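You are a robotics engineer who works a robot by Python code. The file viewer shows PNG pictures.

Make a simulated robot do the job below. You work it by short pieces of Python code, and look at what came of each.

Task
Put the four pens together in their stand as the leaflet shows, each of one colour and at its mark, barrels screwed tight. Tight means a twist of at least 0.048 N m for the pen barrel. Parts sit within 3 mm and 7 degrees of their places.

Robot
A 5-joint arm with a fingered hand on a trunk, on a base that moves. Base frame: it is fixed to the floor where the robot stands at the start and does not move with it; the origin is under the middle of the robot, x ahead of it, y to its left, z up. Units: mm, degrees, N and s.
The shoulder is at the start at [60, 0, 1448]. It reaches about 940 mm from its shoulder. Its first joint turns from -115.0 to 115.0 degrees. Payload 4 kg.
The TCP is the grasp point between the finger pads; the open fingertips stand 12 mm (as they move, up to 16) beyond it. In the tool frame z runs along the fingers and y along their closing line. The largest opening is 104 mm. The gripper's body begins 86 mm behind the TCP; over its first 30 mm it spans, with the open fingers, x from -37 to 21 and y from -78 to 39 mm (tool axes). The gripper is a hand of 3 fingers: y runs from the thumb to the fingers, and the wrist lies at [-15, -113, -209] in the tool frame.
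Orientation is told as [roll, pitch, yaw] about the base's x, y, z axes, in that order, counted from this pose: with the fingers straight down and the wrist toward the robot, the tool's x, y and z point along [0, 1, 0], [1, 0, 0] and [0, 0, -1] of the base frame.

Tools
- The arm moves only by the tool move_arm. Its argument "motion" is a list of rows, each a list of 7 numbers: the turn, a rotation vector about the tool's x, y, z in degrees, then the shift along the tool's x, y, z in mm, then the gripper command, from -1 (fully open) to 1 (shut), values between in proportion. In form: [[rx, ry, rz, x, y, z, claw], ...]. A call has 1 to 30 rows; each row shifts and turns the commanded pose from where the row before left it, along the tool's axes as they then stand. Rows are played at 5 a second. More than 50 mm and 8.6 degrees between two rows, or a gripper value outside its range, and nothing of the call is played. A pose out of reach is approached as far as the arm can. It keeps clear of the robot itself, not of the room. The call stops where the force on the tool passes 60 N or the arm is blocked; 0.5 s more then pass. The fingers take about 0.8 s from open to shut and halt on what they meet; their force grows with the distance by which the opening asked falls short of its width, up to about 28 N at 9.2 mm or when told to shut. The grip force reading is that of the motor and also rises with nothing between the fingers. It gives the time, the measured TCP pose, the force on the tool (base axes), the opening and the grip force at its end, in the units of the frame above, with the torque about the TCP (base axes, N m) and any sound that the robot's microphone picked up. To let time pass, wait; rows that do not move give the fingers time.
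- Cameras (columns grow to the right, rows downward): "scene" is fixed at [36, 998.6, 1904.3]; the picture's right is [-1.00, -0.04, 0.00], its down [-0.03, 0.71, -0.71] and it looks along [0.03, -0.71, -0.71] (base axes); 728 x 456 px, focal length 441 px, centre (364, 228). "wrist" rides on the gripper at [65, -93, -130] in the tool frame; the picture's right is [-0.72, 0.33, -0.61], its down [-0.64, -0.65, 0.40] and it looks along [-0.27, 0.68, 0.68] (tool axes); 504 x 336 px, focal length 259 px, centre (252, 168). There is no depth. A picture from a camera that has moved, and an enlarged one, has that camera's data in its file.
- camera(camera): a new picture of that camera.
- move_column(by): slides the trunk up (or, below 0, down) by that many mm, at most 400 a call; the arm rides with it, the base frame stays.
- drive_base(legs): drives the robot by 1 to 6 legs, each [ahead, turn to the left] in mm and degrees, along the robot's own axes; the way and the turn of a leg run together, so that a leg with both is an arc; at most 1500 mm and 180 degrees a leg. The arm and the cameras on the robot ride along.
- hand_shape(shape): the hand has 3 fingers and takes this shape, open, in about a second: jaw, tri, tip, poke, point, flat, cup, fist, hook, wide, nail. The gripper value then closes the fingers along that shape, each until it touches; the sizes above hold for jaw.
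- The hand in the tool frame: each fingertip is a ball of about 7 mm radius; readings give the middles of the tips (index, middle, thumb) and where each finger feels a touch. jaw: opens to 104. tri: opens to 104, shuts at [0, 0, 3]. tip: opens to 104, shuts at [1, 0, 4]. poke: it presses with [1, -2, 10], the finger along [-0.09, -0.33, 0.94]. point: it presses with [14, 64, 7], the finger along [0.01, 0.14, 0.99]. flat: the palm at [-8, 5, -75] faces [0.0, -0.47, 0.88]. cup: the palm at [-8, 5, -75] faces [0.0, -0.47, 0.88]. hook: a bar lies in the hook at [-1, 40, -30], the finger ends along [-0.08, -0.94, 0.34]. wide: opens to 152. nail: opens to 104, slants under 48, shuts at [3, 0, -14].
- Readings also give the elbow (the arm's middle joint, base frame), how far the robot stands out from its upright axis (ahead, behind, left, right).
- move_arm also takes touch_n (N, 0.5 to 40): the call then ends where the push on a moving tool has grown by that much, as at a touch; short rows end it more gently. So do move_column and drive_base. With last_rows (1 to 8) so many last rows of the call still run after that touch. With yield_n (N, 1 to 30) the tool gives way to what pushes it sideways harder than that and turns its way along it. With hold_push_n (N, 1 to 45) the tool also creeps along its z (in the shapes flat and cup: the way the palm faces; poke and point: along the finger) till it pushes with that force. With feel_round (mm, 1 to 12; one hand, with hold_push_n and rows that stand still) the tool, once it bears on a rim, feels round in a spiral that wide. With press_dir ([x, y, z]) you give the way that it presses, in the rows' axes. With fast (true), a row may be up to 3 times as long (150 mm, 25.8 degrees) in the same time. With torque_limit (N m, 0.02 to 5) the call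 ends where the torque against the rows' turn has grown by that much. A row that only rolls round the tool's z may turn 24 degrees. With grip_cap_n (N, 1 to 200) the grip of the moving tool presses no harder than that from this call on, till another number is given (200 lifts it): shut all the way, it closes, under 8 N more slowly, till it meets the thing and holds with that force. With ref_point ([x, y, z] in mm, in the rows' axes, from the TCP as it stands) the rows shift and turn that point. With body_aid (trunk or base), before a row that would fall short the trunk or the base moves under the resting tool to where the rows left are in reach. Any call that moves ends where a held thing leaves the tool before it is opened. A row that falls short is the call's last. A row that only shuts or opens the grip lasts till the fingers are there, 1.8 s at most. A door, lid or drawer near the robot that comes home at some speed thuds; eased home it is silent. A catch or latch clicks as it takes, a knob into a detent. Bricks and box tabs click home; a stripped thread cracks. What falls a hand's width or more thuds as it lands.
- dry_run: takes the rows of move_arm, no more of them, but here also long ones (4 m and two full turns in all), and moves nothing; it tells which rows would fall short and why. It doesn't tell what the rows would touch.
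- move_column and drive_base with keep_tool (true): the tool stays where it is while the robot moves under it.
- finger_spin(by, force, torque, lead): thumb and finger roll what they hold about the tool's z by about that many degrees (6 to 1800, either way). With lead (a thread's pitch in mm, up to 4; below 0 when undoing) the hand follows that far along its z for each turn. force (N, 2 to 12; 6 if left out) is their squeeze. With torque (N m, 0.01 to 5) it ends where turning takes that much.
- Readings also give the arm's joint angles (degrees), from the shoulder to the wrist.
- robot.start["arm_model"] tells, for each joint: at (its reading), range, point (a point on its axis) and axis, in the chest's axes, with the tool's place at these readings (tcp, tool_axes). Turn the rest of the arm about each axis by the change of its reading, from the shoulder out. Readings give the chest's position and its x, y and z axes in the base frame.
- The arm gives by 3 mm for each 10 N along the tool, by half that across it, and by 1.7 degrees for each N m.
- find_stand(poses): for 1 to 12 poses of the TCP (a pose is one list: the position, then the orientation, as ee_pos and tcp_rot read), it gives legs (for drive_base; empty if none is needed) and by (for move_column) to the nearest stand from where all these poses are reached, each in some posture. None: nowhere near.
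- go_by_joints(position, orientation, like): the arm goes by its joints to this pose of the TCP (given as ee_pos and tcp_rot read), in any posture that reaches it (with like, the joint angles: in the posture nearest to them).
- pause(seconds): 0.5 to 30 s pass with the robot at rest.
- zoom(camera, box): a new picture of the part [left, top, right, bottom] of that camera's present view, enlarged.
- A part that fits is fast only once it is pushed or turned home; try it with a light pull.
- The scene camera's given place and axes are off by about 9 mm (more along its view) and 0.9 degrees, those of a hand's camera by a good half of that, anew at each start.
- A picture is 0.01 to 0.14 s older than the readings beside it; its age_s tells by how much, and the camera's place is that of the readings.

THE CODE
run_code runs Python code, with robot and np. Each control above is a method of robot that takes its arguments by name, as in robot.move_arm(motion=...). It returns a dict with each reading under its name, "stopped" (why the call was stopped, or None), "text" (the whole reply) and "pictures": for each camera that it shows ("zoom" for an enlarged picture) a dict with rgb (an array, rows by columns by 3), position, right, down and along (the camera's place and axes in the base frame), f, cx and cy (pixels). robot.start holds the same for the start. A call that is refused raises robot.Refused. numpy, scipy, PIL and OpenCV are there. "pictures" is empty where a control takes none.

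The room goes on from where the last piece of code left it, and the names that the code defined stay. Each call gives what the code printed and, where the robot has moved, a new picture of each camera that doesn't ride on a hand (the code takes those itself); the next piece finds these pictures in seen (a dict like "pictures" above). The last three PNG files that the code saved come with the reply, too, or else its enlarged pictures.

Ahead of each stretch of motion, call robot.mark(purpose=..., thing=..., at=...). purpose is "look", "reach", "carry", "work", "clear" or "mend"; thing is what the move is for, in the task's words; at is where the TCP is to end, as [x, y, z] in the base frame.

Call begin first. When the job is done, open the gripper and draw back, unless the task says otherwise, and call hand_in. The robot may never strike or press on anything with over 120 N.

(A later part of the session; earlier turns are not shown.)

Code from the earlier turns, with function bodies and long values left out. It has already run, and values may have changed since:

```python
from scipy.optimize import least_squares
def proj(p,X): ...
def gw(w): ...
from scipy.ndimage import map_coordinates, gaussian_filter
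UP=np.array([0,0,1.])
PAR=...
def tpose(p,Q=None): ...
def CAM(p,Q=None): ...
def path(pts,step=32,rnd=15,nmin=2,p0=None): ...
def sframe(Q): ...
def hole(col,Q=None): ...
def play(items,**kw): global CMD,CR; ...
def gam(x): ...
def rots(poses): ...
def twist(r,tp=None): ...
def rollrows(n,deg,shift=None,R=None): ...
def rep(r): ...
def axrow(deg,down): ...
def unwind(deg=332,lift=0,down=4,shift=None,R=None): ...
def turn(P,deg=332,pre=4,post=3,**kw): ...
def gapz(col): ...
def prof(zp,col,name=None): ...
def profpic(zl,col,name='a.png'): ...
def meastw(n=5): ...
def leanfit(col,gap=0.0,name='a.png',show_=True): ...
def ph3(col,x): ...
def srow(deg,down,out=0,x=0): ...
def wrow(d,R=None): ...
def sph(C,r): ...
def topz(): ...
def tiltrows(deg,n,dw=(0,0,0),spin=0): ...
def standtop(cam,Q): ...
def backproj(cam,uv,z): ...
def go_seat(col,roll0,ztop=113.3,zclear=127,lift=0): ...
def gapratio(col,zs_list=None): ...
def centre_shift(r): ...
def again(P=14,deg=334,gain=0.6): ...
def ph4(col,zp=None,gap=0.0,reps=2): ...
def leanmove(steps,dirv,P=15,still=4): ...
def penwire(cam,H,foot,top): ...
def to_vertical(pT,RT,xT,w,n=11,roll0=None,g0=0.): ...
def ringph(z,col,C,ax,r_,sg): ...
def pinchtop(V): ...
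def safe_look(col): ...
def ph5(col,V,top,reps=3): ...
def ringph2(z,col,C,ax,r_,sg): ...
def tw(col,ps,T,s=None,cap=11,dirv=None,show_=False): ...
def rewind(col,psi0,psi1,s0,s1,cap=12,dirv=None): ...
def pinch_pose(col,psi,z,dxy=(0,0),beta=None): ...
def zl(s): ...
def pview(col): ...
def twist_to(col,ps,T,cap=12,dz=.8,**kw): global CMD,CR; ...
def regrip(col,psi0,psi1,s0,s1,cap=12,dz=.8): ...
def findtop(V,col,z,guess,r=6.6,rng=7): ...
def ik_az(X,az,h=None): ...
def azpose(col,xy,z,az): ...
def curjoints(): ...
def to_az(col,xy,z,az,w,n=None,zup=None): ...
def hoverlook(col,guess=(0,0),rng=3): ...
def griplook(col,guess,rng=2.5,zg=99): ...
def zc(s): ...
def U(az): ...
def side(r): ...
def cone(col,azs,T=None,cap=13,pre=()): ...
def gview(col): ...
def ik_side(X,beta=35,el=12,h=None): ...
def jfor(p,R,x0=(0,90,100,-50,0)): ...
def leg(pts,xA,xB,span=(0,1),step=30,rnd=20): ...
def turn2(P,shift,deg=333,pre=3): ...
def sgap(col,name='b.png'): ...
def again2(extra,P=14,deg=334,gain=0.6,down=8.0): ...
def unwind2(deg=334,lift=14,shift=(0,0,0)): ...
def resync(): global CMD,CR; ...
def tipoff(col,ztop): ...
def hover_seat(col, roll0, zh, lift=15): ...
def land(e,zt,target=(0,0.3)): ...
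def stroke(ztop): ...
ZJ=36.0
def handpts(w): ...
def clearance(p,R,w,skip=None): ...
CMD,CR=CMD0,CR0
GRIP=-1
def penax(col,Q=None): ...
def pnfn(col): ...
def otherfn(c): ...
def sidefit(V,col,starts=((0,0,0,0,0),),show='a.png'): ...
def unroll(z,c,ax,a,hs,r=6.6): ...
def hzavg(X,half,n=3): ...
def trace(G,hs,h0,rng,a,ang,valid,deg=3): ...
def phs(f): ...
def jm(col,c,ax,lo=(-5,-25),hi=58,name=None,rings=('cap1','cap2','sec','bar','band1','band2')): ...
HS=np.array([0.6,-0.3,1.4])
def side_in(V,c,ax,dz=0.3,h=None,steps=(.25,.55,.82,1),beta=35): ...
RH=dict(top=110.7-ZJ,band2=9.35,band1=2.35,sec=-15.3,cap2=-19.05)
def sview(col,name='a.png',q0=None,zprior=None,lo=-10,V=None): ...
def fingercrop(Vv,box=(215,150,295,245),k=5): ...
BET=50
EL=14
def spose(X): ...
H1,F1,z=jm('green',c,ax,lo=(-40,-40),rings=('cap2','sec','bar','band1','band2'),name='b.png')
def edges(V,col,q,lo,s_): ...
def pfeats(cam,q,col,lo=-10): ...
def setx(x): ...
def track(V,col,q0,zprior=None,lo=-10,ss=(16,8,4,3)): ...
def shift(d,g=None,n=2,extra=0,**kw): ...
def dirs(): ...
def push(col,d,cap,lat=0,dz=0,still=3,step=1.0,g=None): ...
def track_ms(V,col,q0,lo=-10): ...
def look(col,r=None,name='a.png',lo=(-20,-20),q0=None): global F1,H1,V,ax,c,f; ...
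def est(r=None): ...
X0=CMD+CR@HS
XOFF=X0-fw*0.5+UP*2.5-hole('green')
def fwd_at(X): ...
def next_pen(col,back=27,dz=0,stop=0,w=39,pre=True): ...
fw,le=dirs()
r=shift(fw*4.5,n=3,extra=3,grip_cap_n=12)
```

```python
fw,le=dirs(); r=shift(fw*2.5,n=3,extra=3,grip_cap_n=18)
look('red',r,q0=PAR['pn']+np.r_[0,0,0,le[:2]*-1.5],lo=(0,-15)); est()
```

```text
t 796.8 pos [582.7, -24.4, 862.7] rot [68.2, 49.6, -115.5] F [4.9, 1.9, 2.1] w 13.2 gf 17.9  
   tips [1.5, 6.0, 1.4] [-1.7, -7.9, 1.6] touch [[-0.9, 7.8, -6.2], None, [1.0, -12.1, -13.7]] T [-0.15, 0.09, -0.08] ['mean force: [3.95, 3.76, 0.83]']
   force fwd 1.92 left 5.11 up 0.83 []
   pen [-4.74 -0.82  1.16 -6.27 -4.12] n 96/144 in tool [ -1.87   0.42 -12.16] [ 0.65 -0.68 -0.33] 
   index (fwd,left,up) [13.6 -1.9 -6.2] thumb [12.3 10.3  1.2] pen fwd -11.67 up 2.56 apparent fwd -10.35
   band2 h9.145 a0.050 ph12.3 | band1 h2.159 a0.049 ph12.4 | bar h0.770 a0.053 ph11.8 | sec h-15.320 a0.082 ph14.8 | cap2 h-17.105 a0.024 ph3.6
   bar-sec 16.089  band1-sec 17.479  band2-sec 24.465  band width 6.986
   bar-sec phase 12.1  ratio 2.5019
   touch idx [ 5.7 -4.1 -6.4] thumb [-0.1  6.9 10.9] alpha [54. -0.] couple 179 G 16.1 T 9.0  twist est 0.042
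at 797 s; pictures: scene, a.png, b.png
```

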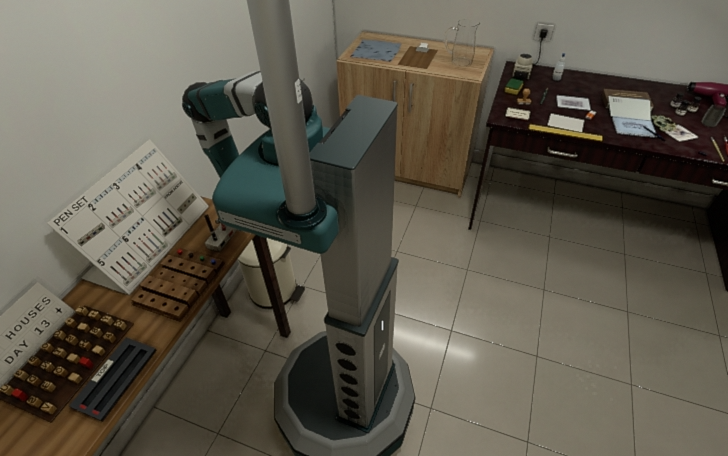

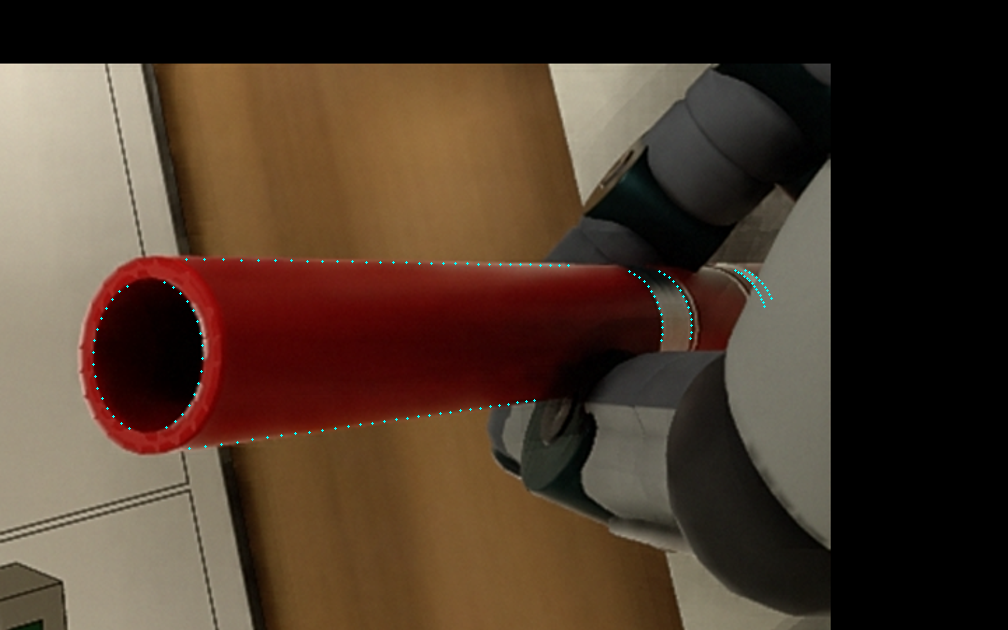

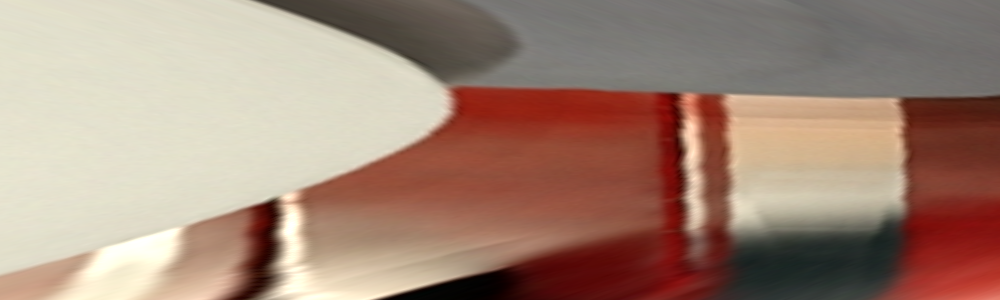

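```python
fw,le=dirs(); X0=CMD+CR@HS
r=play([(None,gw(39))]+[(spose(X0-fw*d+UP*d/8*0.7),gw(39)) for d in(3,8)])
look('red',r,q0=[0,1.9,0,0,0],lo=(-40,-40)); Hr1,Fr1=dict(H1),dict(F1)
```

```text
t 799.7 pos [573.5, -20.8, 865.3] rot [68.0, 49.6, -115.6] F [-0.1, -0.5, -0.1] w 38.2 gf 0.1  
   tips [0.4, 25.7, 4.1] [0.1, -28.4, 3.6] touch None T [0.02, 0.01, 0.01] []
   force fwd 0.13 left -0.49 up -0.10 []
   pen [ 0.46  1.89  0.27  0.29 -0.09] n 123/156 in tool [-1.71 -0.8   2.23] [ 0.6  -0.76 -0.24] 
   index (fwd,left,up) [  2.5 -18.1 -19.4] thumb [ 1.9 17.  21.8] pen fwd 1.45 up -0.95 apparent fwd 0.79
   band2 h9.214 a0.030 ph11.9 | band1 h2.219 a0.033 ph12.0 | bar h0.666 a0.038 ph11.9 | sec h-15.480 a0.043 ph13.6 | cap2 h-19.355 a0.035 ph11.3
   bar-sec 16.145  band1-sec 17.698  band2-sec 24.694  band width 6.996
   bar-sec phase 13.3  ratio 2.5300
at 800 s; pictures: scene, a.png, b.png
```

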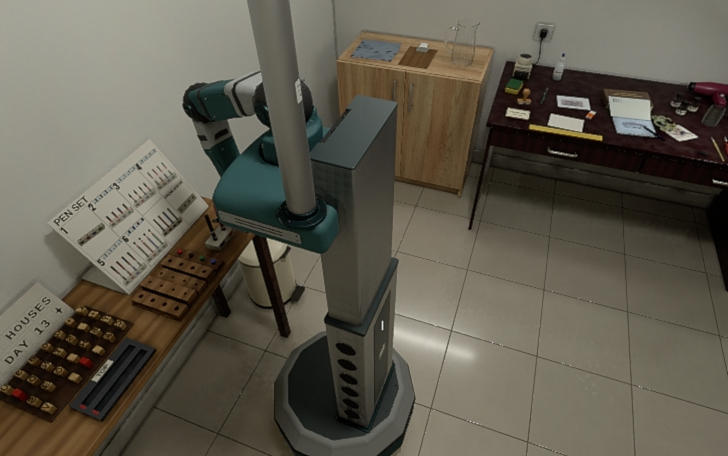

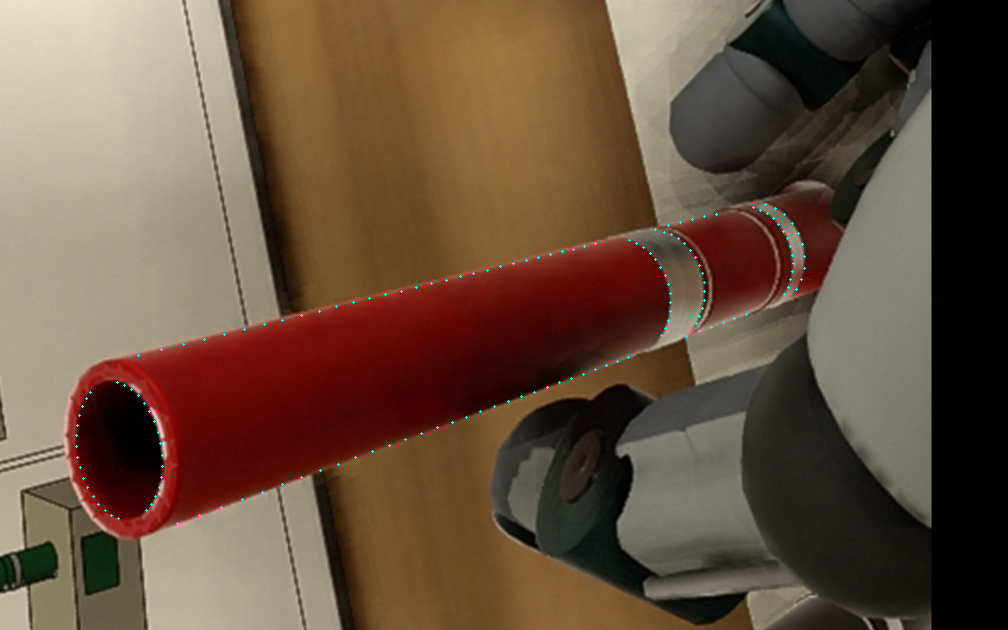

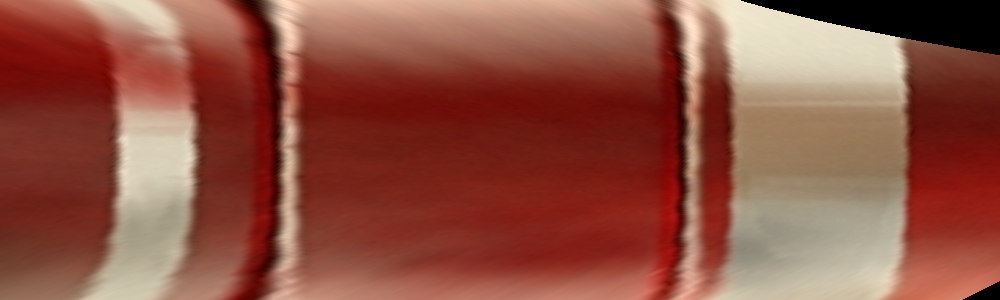

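```python
fw,le=dirs(); r=shift(fw*0.3-UP*0.8,g=1,n=1,extra=1,grip_cap_n=12)
r=play([(None,1)]*2,grip_cap_n=18); r=play([(None,1)]*3,grip_cap_n=24)
look('red',r,q0=np.r_[np.array([0,1.9])-fw[:2]*4-le[:2]*2,0.8,-fw[:2]*6-le[:2]*4],lo=(0,-15)); est()
```

```text
t 801.6 pos [574.3, -23.5, 863.5] rot [68.1, 49.4, -115.7] F [0.0, -1.5, -0.2] w 20.8 gf 12.1  
   tips [1.8, 13.5, 3.1] [-0.2, -14.2, 1.7] touch [[-1.6, 11.7, 3.0], None, [1.6, -12.4, -4.4]] T [-0.12, 0.03, -0.03] []
t 802.2 pos [573.1, -22.4, 863.2] rot [68.1, 49.3, -115.6] F [1.3, -2.7, 0.2] w 16.8 gf 17.5  
   tips [1.7, 13.5, 3.4] [-1.8, -12.9, 2.2] touch [[-1.4, 11.1, 3.0], None, [1.4, -11.0, -1.7]] T [-0.18, 0.05, 0.0] ['mean force: [0.12, -2.84, 0.13]']
t 802.9 pos [575.3, -23.6, 863.3] rot [68.2, 49.3, -115.6] F [2.5, -2.7, 1.4] w 14.5 gf 24.0  
   tips [1.8, 11.5, 3.7] [-2.0, -11.4, 2.1] touch [[-1.4, 10.4, 3.3], None, [0.5, -10.9, -3.3]] T [-0.27, 0.1, -0.06] ['mean force: [1.4, -3.04, 0.23]']
   force fwd 2.59 left -2.12 up 0.23 []
   pen [ 0.33 -1.6  -4.71 -6.69 -2.28] n 73/144 in tool [-3.37  2.98  1.68] [ 0.63 -0.7  -0.34] 
   index (fwd,left,up) [ 4.3 -8.6 -3.4] thumb [ 1.   9.6 10.7] pen fwd -0.15 up -4.77 apparent fwd -2.72
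   band2 h12.113 a0.038 ph8.6 | band1 h4.450 a0.038 ph7.8 | bar h2.827 a0.042 ph7.6 | sec h-13.582 a0.082 ph13.3 | cap2 h-14.637 a0.058 ph13.9
   bar-sec 16.409  band1-sec 18.032  band2-sec 25.695  band width 7.662
   bar-sec phase 9.3  ratio 2.3534
   touch idx [ 2.4 -6.  -4.5] thumb [-2.5  5.9 13.8] alpha [ 22. -23.] couple 287 G 22.8 T 10.9  twist est -0.010
at 803 s; pictures: scene, a.png, b.png
```

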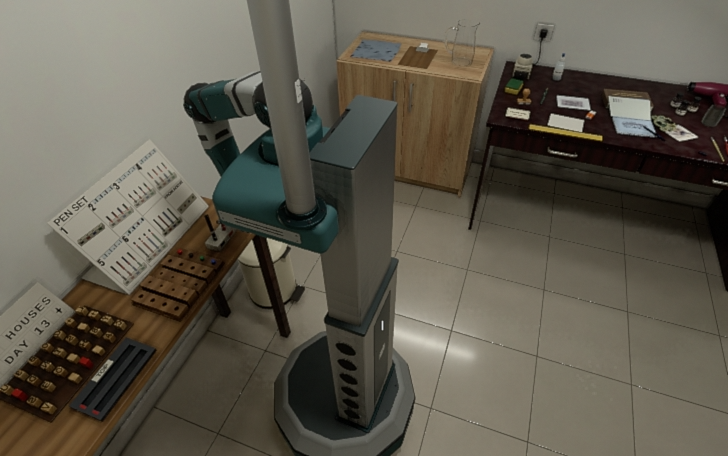

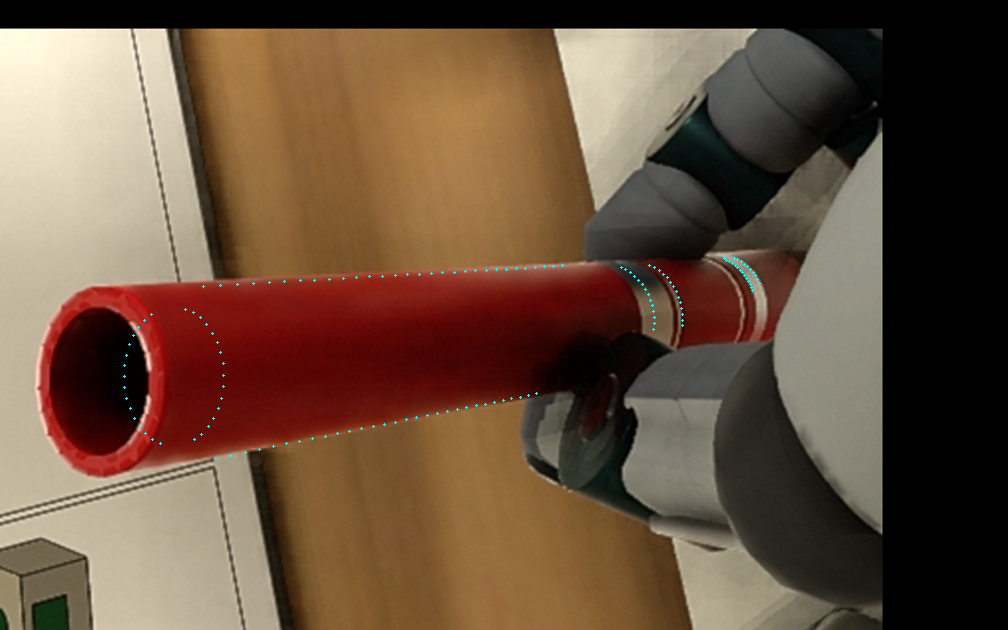

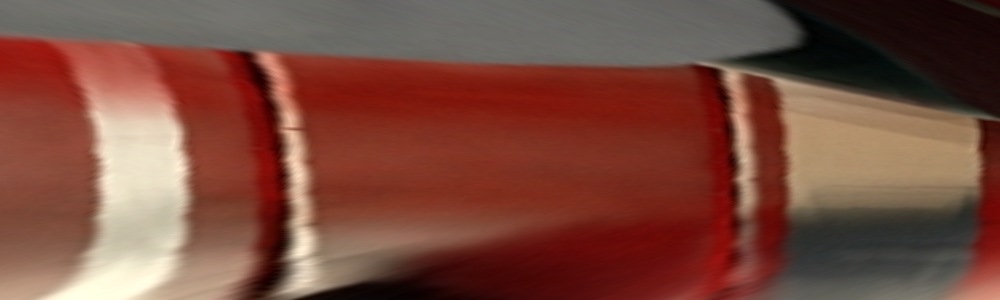

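```python
def mouth(V,col):
    I=gaussian_filter(V['rgb'].astype(np.float32).max(2),9); I=I[:, :int(I.shape[1]*.33)]; j=np.unravel_index(I.argmin(),I.shape); return np.array([j[1],j[0]],float)
def track_ms(V,col,q0,lo=-10):
    t,R=tpose(V); cam=CAM(V); fw=np.cross(UP,R[:,1]); fw/=np.linalg.norm(fw); fw*=np.sign(fw@R[:,2]); le=np.cross(UP,fw); best=None
    cands=[np.array(q0,float)]; m=mouth(V,col)
    for mo in((0,0),(-14,0)):
      for df in(0,-2,2,-4):
        for dz in(0.5,2.5):
            q=np.array(q0,float); q[:2]+=fw[:2]*df; q[2]=dz
            def g(x):
                a=np.r_[np.radians(x),1]; return proj(cam,hole(col)+[q[0],q[1],ZJ+q[2]]+a/np.linalg.norm(a)*RH['top'])-m-mo
            q[3:]=least_squares(g,q[3:]).x; cands.append(q)
    for dl in(0,-2.5,2.5):
        for lf in(-2,2,0): q=np.array(q0,float); q[3:5]+=le[:2]*dl+fw[:2]*lf; cands.append(q)
    for q in cands:
        o=track(V,col,q,None,lo,ss=(22,10,4,3))
        if best is None or o[3]>best[3]: best=o
        if best[3]>0.7*best[4]: break
    return best
look('red',q0=np.r_[np.array([0,1.9])-fw[:2]*4.5-le[:2]*2,1.5,-fw[:2]*6-le[:2]*4],lo=(0,-15)); est()
```

```text
force fwd 2.59 left -2.12 up 0.23 []
   pen [-3.   -0.66  2.24 -4.91 -3.39] n 112/144 in tool [-0.   -1.9  -3.34] [ 0.65 -0.69 -0.31] 
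   index (fwd,left,up) [  7.1  -8.6 -10.3] thumb [4.  9.7 3.6] pen fwd -3.00 up 2.37 apparent fwd -1.59
   band2 h9.181 a0.042 ph8.5 | band1 h2.173 a0.048 ph8.6 | bar h0.712 a0.042 ph8.1 | sec h-15.423 a0.053 ph0.0 | cap2 h-19.498 a0.044 ph11.1
   bar-sec 16.135  band1-sec 17.596  band2-sec 24.603  band width 7.007
   bar-sec phase 8.1  ratio 2.5111
   touch idx [  5.4  -6.  -11.5] thumb [0.3 6.2 6.6] alpha [42.  2.] couple 287 G 23.0 T 10.7  twist est 0.048
at 803 s; pictures: a.png, b.png
```

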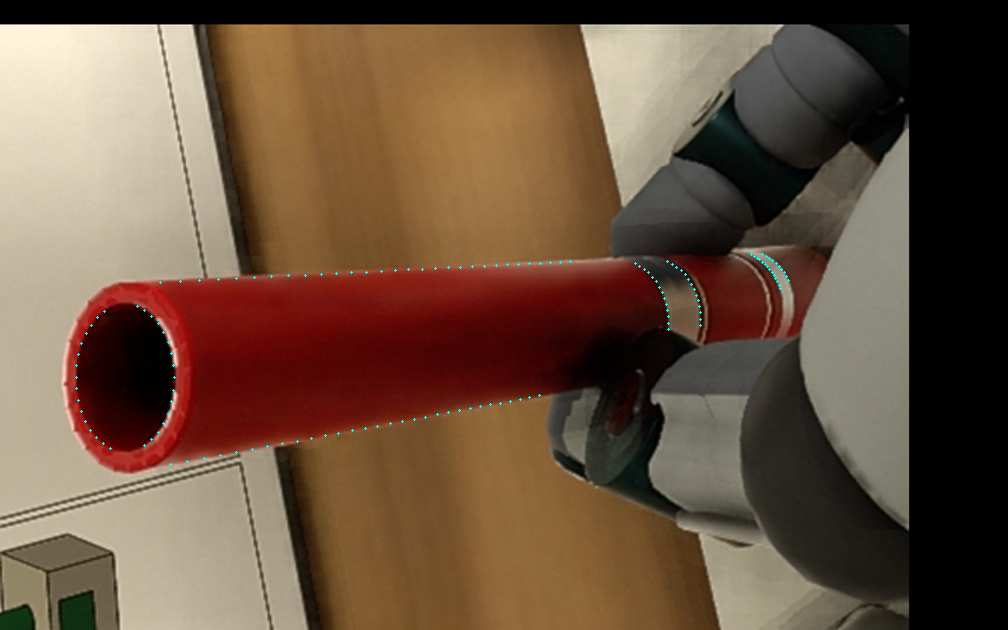

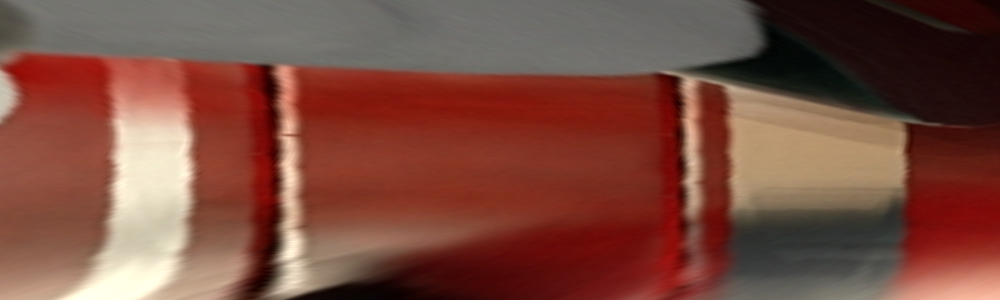

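```python
fw,le=dirs(); r=shift(fw*3.5,n=3,extra=3,grip_cap_n=24)
look('red',r,q0=PAR['pn']+np.r_[fw[:2]*1.5,0,fw[:2]*1.5],lo=(0,-15)); est()
```

```text
t 804.2 pos [576.6, -24.3, 863.1] rot [68.1, 49.3, -115.5] F [2.6, 0.6, 0.1] w 13.9 gf 23.4  
   tips [0.7, 11.5, 2.8] [-2.1, -11.3, 1.2] touch [[-1.5, 9.4, 0.8], None, [0.6, -11.1, -6.3]] T [-0.27, 0.1, -0.05] ['mean force: [2.17, 0.26, 0.01]']
   force fwd 1.84 left 1.18 up 0.01 []
   pen [-3.63 -1.2   1.79 -4.84 -3.71] n 110/144 in tool [-0.14 -1.33 -5.38] [ 0.65 -0.69 -0.31] 
   index (fwd,left,up) [  7.7  -7.3 -10.9] thumb [ 5.1 10.4  3.6] pen fwd -4.91 up 2.51 apparent fwd -3.44
   band2 h9.156 a0.043 ph3.1 | band1 h2.163 a0.040 ph3.2 | bar h0.711 a0.045 ph3.0 | sec h-15.401 a0.061 ph12.6 | cap2 h-19.499 a0.048 ph12.6
   bar-sec 16.112  band1-sec 17.564  band2-sec 24.557  band width 6.993
   bar-sec phase 5.4  ratio 2.5117
   touch idx [  5.   -5.  -10.2] thumb [-0.5  6.3  7.5] alpha [45. -5.] couple 287 G 22.6 T 10.2  twist est 0.044
at 804 s; pictures: scene, a.png, b.png
```

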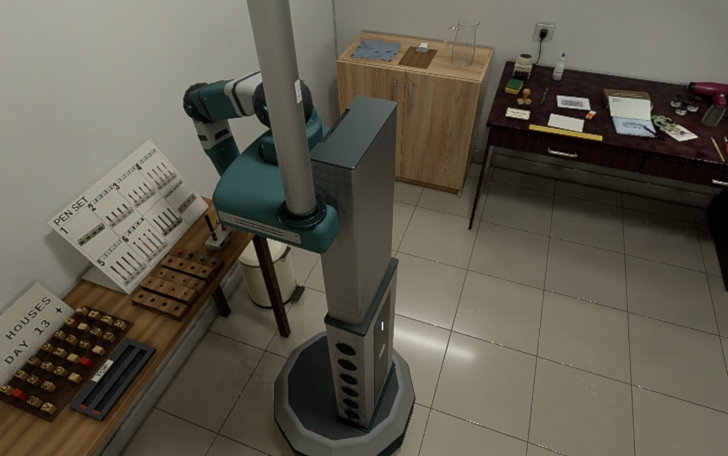

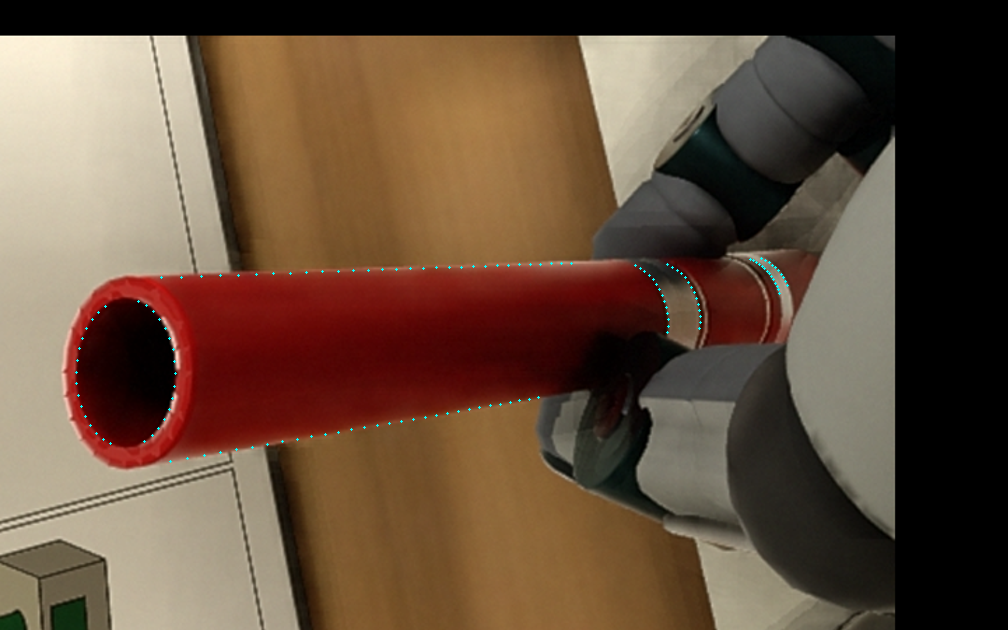

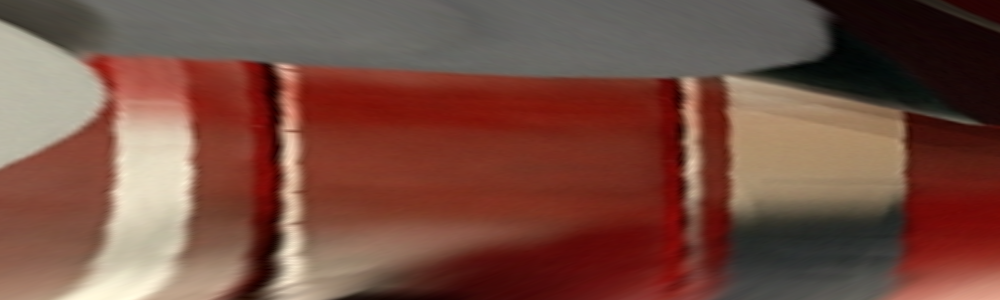

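```python
fw,le=dirs(); r=shift(fw*4-le*0.5,n=3,extra=3,grip_cap_n=24)
look('red',r,q0=PAR['pn']+np.r_[fw[:2]*1.0,0,fw[:2]*1.0],lo=(12,-10)); est()
```

```text
t 805.5 pos [581.2, -26.2, 863.3] rot [68.1, 49.3, -115.5] F [6.7, 4.8, -0.1] w 12.1 gf 23.9  
   tips [2.3, 4.0, 0.8] [-4.9, -8.4, 0.2] touch [[0.2, 4.7, -5.0], None, [-0.8, -11.5, -11.9]] T [-0.07, 0.03, -0.09] ['mean force: [6.08, 5.86, 0.29]']
   force fwd 2.91 left 7.93 up 0.29 []
   pen [-4.09 -0.78  1.98 -5.1  -3.39] n 106/144 in tool [ -2.21  -1.5  -10.22] [ 0.65 -0.69 -0.32] 
   index (fwd,left,up) [11.9 -3.4 -4.4] thumb [ 8.2  9.8 -0.3] pen fwd -10.14 up 2.86 apparent fwd -8.59
   band2 h9.122 a0.050 ph14.7 | band1 h2.070 a0.057 ph14.4 | bar h0.694 a0.045 ph14.2 | sec h-15.432 a0.073 ph5.2 | cap2 h-19.649 a0.065 ph13.5
   bar-sec 16.126  band1-sec 17.502  band2-sec 24.553  band width 7.051
   bar-sec phase 9.1  ratio 2.4821
   touch idx [ 5.7 -4.4 -4.4] thumb [-0.9  5.8  8.4] alpha [53. -9.] couple 80 G 18.4 T 15.3  twist est 0.037
at 806 s; pictures: scene, a.png, b.png
```

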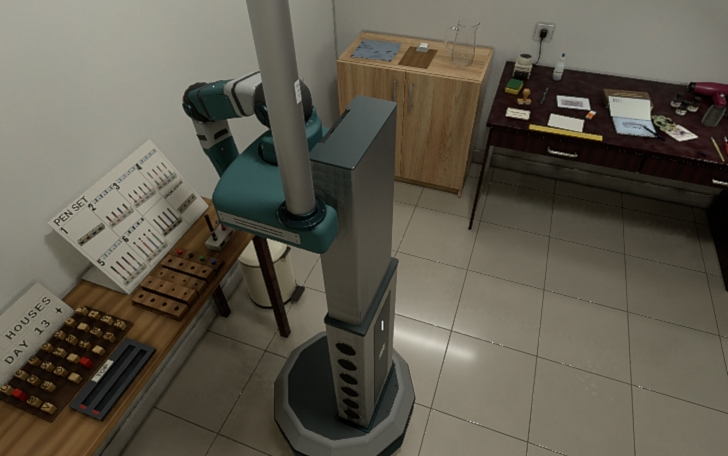

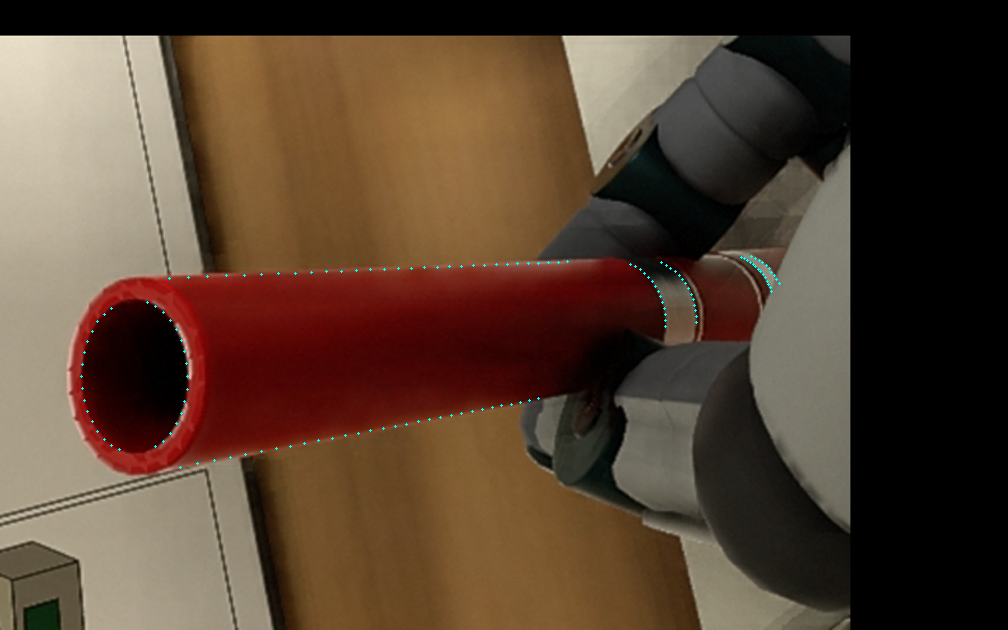

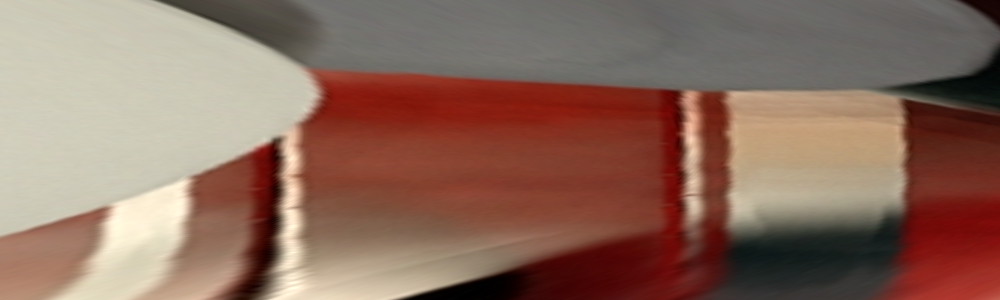

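```python
fw,le=dirs(); X0=CMD+CR@HS
r=play([(None,gw(39))]+[(spose(X0-fw*d+UP*d/8*0.8+le*d/8*.5),gw(39)) for d in(3,8)])
look('red',r,q0=[0,1.9,0,0,0],lo=(-40,-40)); Hr2,Fr2=dict(H1),dict(F1)
```

```text
t 807.8 pos [573.7, -20.1, 862.8] rot [67.6, 49.7, -116.0] F [-0.3, -0.5, 0.5] w 40.7 gf 0.0  
   tips [-0.3, 27.1, 4.1] [0.1, -27.7, 3.1] touch None T [0.02, 0.02, -0.04] []
   force fwd -0.05 left -0.58 up 0.50 []
   pen [ 1.09  2.02 -0.    0.14 -0.07] n 125/156 in tool [-0.69 -1.16  2.02] [ 0.6  -0.76 -0.24] 
   index (fwd,left,up) [  2.1 -18.  -21.8] thumb [ 1.3 16.9 20.4] pen fwd 1.61 up -0.02 apparent fwd 1.60
   band2 h9.205 a0.028 ph0.9 | band1 h2.194 a0.034 ph0.7 | bar h0.650 a0.033 ph0.8 | sec h-15.455 a0.046 ph5.8 | cap2 h-19.333 a0.032 ph10.6
   bar-sec 16.105  band1-sec 17.649  band2-sec 24.659  band width 7.011
   bar-sec phase 10.0  ratio 2.5175
at 808 s; pictures: scene, a.png, b.png
```

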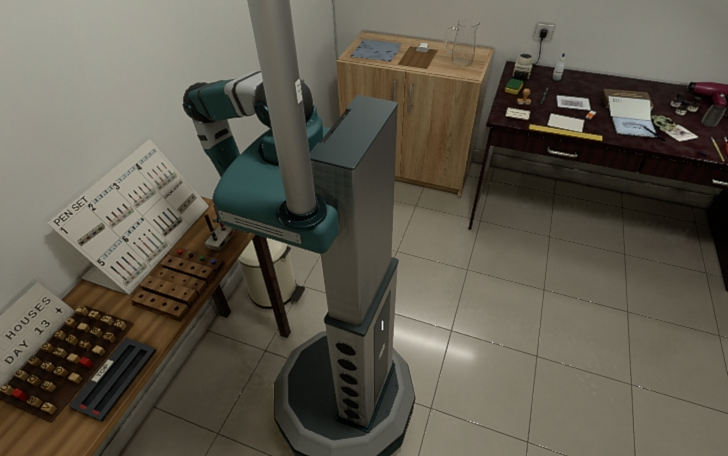

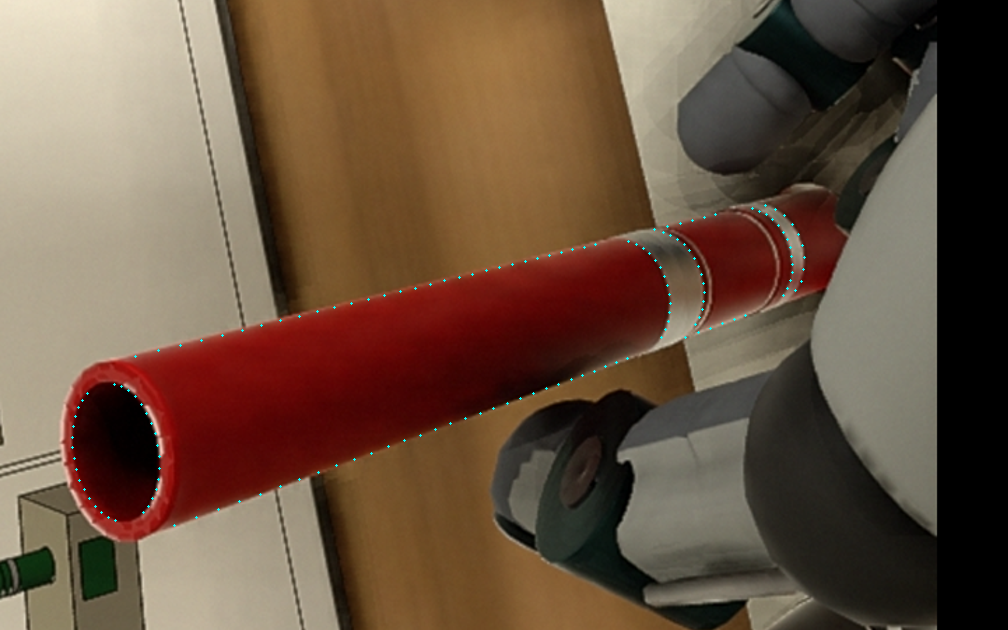

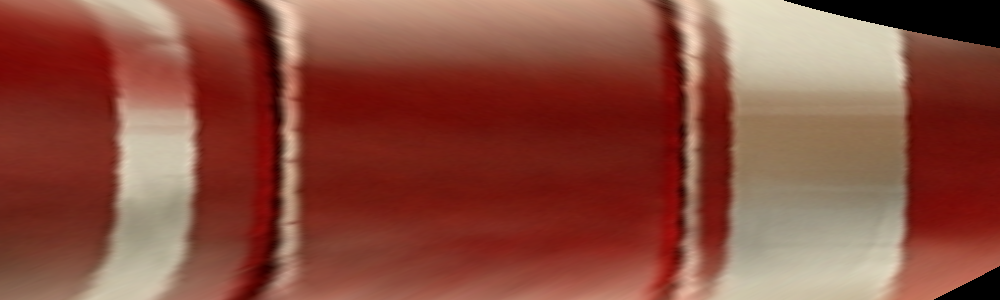

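```python
def spose(X,el=None,beta=None,h=None): return ik_side(X,beta=BET if beta is None else beta,el=EL if el is None else el,h=HS if h is None else h)[:2]
for col_ in('red','black','green'):
  for el_ in(3,7,14):
    X=hole(col_)+XOFF; p,R,x=ik_side(X,beta=48,el=el_,h=HS); fw_=np.cross(UP,R[:,1]); fw_/=np.linalg.norm(fw_); fw_*=np.sign(fw_@R[:,2])
    print(col_,el_,np.round(x),'az %.0f'%np.degrees(np.arctan2(fw_[1],fw_[0])),'open',clearance(p,R,38,col_),'pushed',clearance(p+fw_*10,R,14,col_))
hi=np.array([-1,10,0.]); ht=np.array([2.5,-10.5,-5]); p,R,x=ik_side(hole('red')+XOFF,beta=48,el=5,h=HS); Xi=p+R@hi; Xt0=p+R@ht; fw,le=dirs()
for el_,be in((15,48),(25,48),(25,52),(30,50)):
    p,R,x=ik_side(Xi,beta=be,el=el_,h=hi); d=p+R@ht-Xt0; print(el_,be,np.round(x),'thumb moves fwd %.1f left %.1f up %.1f'%(d@fw,d@le,d[2]))
print([(j['range']) for j in robot.start['arm_model']['joints']] if 'joints' in robot.start['arm_model'] else robot.start['arm_model'])
```

```text
red 3 [ 18. 111.  93. -85. 130.] az -14 open [ 8.  6. 11.] pushed [11.  3. 11.]
red 7 [ 18. 109.  96. -81. 128.] az -17 open [ 9.  7. 18.] pushed [10.  6. 18.]
red 14 [ 18. 104. 100. -74. 126.] az -24 open [10.  9. 26.] pushed [ 9. 12. 26.]
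black 3 [ 11. 112.  94. -87. 130.] az -7 open [ 4.  6. 11.] pushed [10. -0. 11.]
black 7 [ 11. 109.  97. -83. 128.] az -11 open [ 5.  7. 18.] pushed [ 9.  3. 18.]
black 14 [ 12. 104. 101. -76. 126.] az -17 open [ 6.  9. 26.] pushed [ 8.  8. 26.]
green 3 [ 30. 109.  89. -79. 130.] az -26 open [10.  6. 11.] pushed [14.  8. 11.]
green 7 [ 30. 107.  92. -75. 128.] az -29 open [ 9.  7. 18.] pushed [15. 10. 18.]
green 14 [ 30. 102.  96. -68. 126.] az -36 open [ 9.  9. 26.] pushed [17. 16. 26.]
15 48 [ 18. 103. 100. -73. 125.] thumb moves fwd 2.9 left 0.2 up 0.7
25 48 [ 18.  96. 105. -59. 123.] thumb moves fwd 6.3 left -0.1 up 1.2
25 52 [ 18.  94. 105. -55. 130.] thumb moves fwd 7.6 left -1.7 up 1.8
30 50 [ 14. 109.  31.  70. -52.] thumb moves fwd 4.1 left -17.9 up 1.6
{'at': [-70.24, 100.96, 0.0, 127.87, 0.0, -114.41, 2.43], 'range': [[-112.0, 112.0], [-18.0, 155.0], [0.0, 0.0], [2.0, 147.0], [0.0, 0.0], [-115.0, 115.0], [-172.0, 172.0]], 'point': [[60.0, -0.3, -99.9], [60.0, -0.3, 0.1], [93.8, 93.8, -19.3], [170.2, 306.6, -101.1], [149.7, 249.4, -203.9], [88.3, 78.6, -362.7], [109.9, 138.6, -391.6]], 'axis': [[0.0, 0.0002, -1.0], [-0.9411, 0.3381, 0.0001], [0.0, 0.0, 0.0], [-0.9411, 0.3381, 0.0001], [0.0, 0.0, 0.0], [-0.9411, 0.3381, 0.0001], [0.3078, 0.857, -0.4132]], 'slides': [False, False, False, False, False, False, False], 'tcp': [140.3, 272.5, -491.5], 'tool_axes': [[-0.9343, 0.3543, 0.0387], [0.3287, 0.8146, 0.4779], [0.1378, 0.4593, -0.8775]]}
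at 808 s; pictures: none, as the robot has not moved
```

```python
fw,le=dirs(); X0=CMD+CR@HS; X1=X0+UP*1.5+fw*0.3
poses=[spose(X0+(X1-X0)*k,el=14+(7-14)*k,beta=50-2*k) for k in(.5,1)]; EL,BET=7,48
r=play([(p,GRIP) for p in poses]+[(None,1)],grip_cap_n=12); fw,le=dirs()
r=shift(fw*5+le*1.0,n=3,grip_cap_n=12); r=shift(fw*1.5+le*.5,n=2,grip_cap_n=17); r=shift(fw*1.0,n=1,extra=3,grip_cap_n=22)
look('red',r,q0=np.r_[np.array([0.5,1.9])-fw[:2]*1-le[:2]*2,1.0,-fw[:2]*1-le[:2]*5],lo=(5,-15)); est()
```

```text
t 810.5 pos [573.4, -21.3, 864.7] rot [79.8, 47.7, -107.2] F [1.5, -1.6, 1.0] w 19.9 gf 11.8  
   tips [0.9, 11.8, 2.8] [-0.9, -14.2, 2.1] touch [[-1.5, 10.1, -0.5], None, [2.9, -12.1, -3.6]] T [-0.07, -0.01, 0.0] []
t 811.6 pos [579.6, -21.2, 863.7] rot [79.8, 47.6, -106.7] F [-0.2, -2.0, 0.5] w 18.8 gf 12.6  
   tips [1.8, 11.6, 2.7] [0.9, -13.0, 1.6] touch [[-1.1, 10.5, -1.7], None, [2.9, -10.8, -4.8]] T [-0.13, 0.05, -0.03] []
t 812.4 pos [581.0, -21.4, 865.3] rot [80.0, 47.6, -106.6] F [-0.5, -3.9, 0.0] w 13.7 gf 16.9  
   tips [2.4, 8.0, 2.4] [-0.4, -8.7, 0.9] touch [[-0.6, 11.3, -5.2], None, [4.1, -8.7, -8.8]] T [-0.14, 0.06, 0.0] []
t 813.7 pos [582.6, -22.2, 865.7] rot [79.8, 47.9, -106.7] F [0.4, -3.4, 0.3] w 8.0 gf 22.0  
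   tips [3.3, 3.5, 1.6] [-0.8, -6.1, -0.2] touch [[0.4, 8.2, -7.2], None, [2.1, -7.7, -10.4]] T [-0.13, 0.06, 0.02] ['mean force: [0.55, -3.75, 0.5]']
   force fwd 1.62 left -3.43 up 0.50 []
   pen [-6.41  0.7   3.33 -8.51 -2.13] n 103/144 in tool [  0.33   0.7  -13.73] [ 0.69 -0.68 -0.26] 
   index (fwd,left,up) [15.4 -0.3 -3.8] thumb [12.3  8.9  0.4] pen fwd -12.75 up 3.26 apparent fwd -10.69
   band2 h9.156 a0.040 ph4.3 | band1 h2.143 a0.036 ph5.1 | bar h0.667 a0.043 ph4.5 | sec h-15.219 a0.067 ph14.1 | cap2 h-17.119 a0.097 ph5.0
   bar-sec 15.886  band1-sec 17.362  band2-sec 24.375  band width 7.013
   bar-sec phase 5.5  ratio 2.4758
   touch idx [ 6.1 -4.  -6.7] thumb [3.7 5.8 6.1] alpha [57. 33.] couple 140 G 19.6 T 11.3  twist est 0.084
at 814 s; pictures: scene, a.png, b.png
```

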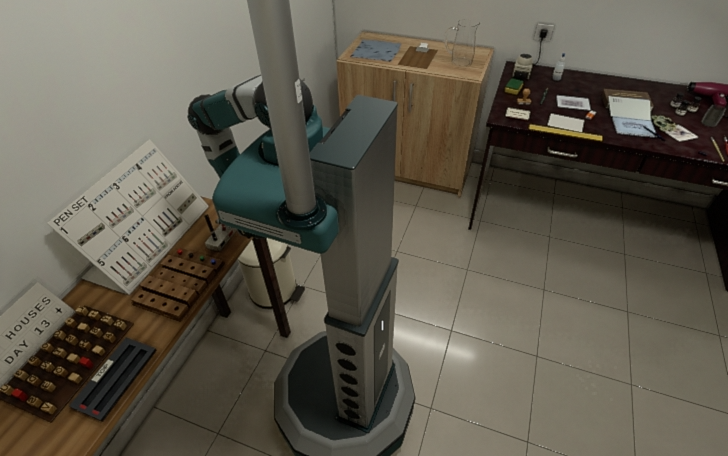

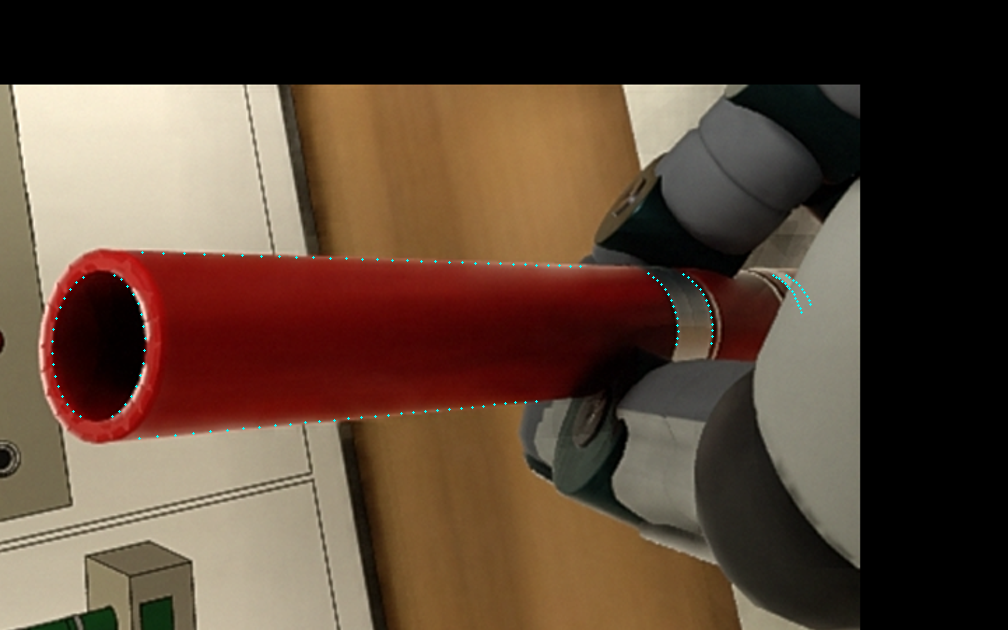

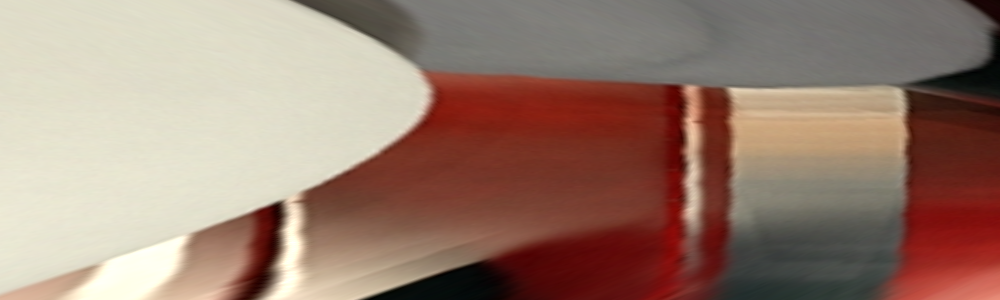

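```python
fw,le=dirs(); X0=CMD+CR@HS
r=play([(None,gw(37))]+[(spose(X0-fw*d-le*d/8*1.2),gw(37)) for d in(3,8)])
look('red',r,q0=[0.5,1.9,0,0,0],lo=(-40,-40)); Hr3,Fr3=dict(H1),dict(F1)
```

```text
t 815.5 pos [574.1, -19.6, 866.4] rot [79.8, 47.8, -107.1] F [0.0, -0.5, -1.1] w 39.3 gf 0.2  
   tips [-0.1, 26.2, 4.9] [0.5, -25.8, 3.0] touch None T [-0.03, 0.04, 0.0] []
   force fwd 0.15 left -0.48 up -1.10 []
   pen [-0.13  2.66  0.53  0.17 -0.07] n 115/156 in tool [-2.34  0.39  1.05] [ 0.66 -0.74 -0.12] 
   index (fwd,left,up) [  4.2 -18.5 -18.1] thumb [ 2.4 15.8 21. ] pen fwd 0.63 up -1.96 apparent fwd -1.15
   band2 h9.221 a0.026 ph3.0 | band1 h2.209 a0.030 ph3.2 | bar h0.571 a0.027 ph2.6 | sec h-15.460 a0.035 ph11.4 | cap2 h-19.179 a0.021 ph1.5
   bar-sec 16.031  band1-sec 17.669  band2-sec 24.681  band width 7.012
   bar-sec phase 6.2  ratio 2.5198
at 816 s; pictures: scene, a.png, b.png
```

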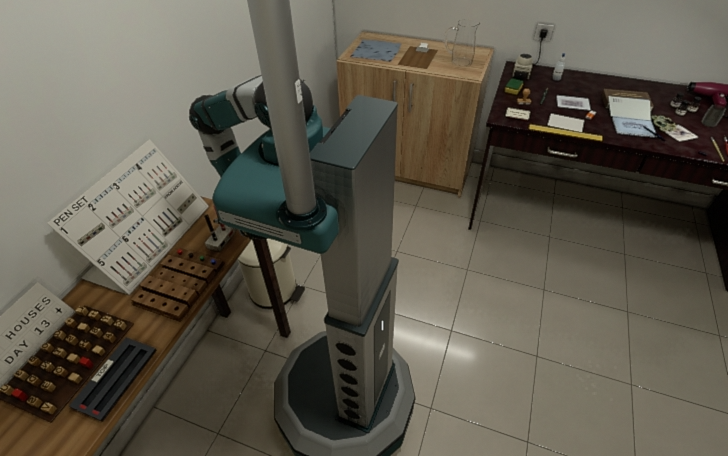

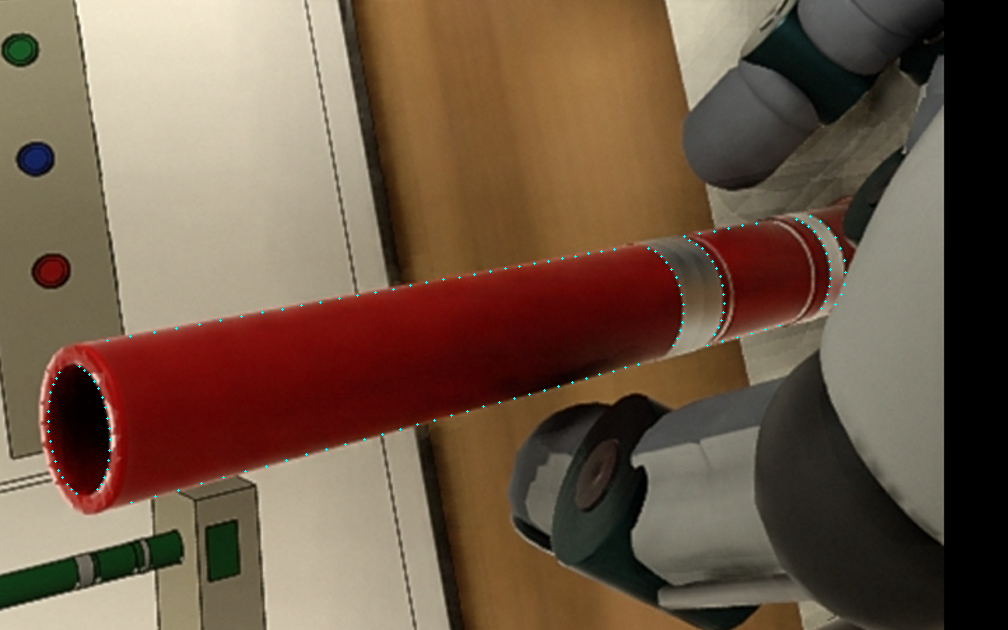

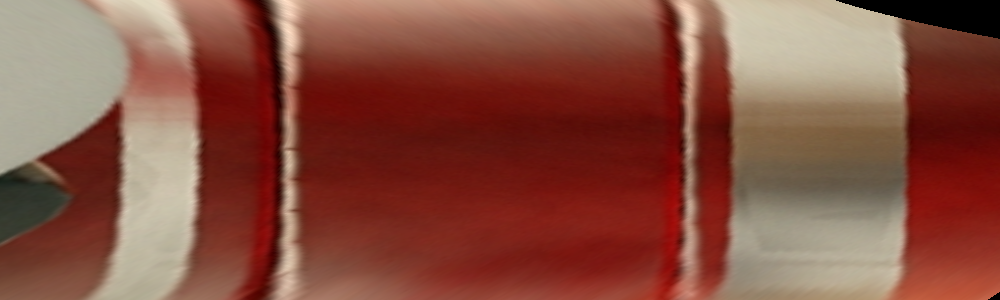

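```python
fw,le=dirs(); r=shift(-fw*1.8+le*0.5,g=1,n=1,extra=1,grip_cap_n=12)
r=play([(None,1)]*2,grip_cap_n=18); r=play([(None,1)]*3,grip_cap_n=23)
look('red',r,q0=np.r_[np.array([0,1.9])-fw[:2]*4.5-le[:2]*2,2,-fw[:2]*6-le[:2]*4],lo=(0,-15)); est()
```

```text
t 817.8 pos [572.2, -20.2, 865.1] rot [79.8, 47.5, -107.1] F [-0.6, -1.8, 0.2] w 22.2 gf 12.3  
   tips [1.0, 16.1, 2.7] [-0.4, -14.1, 1.8] touch [[-1.8, 12.7, 4.2], None, [3.2, -9.7, 1.9]] T [-0.12, 0.05, 0.0] []
t 818.4 pos [572.1, -20.4, 865.0] rot [79.8, 47.5, -107.1] F [-1.2, -2.3, -0.7] w 20.5 gf 18.0  
   tips [2.2, 15.7, 2.5] [-0.8, -12.2, 1.1] touch [[-1.2, 11.6, 4.4], None, [2.0, -8.1, 1.9]] T [-0.13, 0.06, 0.03] ['mean force: [-0.64, -2.2, -0.26]']
t 819.2 pos [572.0, -20.4, 865.0] rot [79.7, 47.4, -107.2] F [-1.5, -2.4, -0.4] w 17.8 gf 22.7  
   tips [3.5, 14.2, 3.0] [-2.0, -10.1, 1.1] touch [[0.4, 10.9, 4.6], None, [1.7, -6.9, 2.2]] T [-0.11, 0.07, -0.01] ['mean force: [-1.02, -3.1, 0.18]']
   force fwd -0.04 left -3.26 up 0.18 []
   pen [-0.52 -1.27  2.65 -0.71 -4.11] n 110/144 in tool [2.53 0.11 3.22] [ 0.72 -0.69 -0.12] 
   index (fwd,left,up) [ -0.1 -10.9  -8.9] thumb [-2.8 10.3  4. ] pen fwd 3.59 up 1.35 apparent fwd 4.90
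   band2 h9.151 a0.027 ph3.3 | band1 h2.226 a0.022 ph3.7 | bar h0.563 a0.030 ph3.3 | sec h-15.466 a0.033 ph11.7 | cap2 h-19.174 a0.028 ph2.7
   bar-sec 16.029  band1-sec 17.692  band2-sec 24.617  band width 6.925
   bar-sec phase 6.6  ratio 2.5550
   touch idx [ 1.  -6.2 -9.1] thumb [-1.1  5.5  4.3] alpha [  9. -12.] couple 125 G 19.9 T 12.0  twist est -0.002
at 819 s; pictures: scene, a.png, b.png
```

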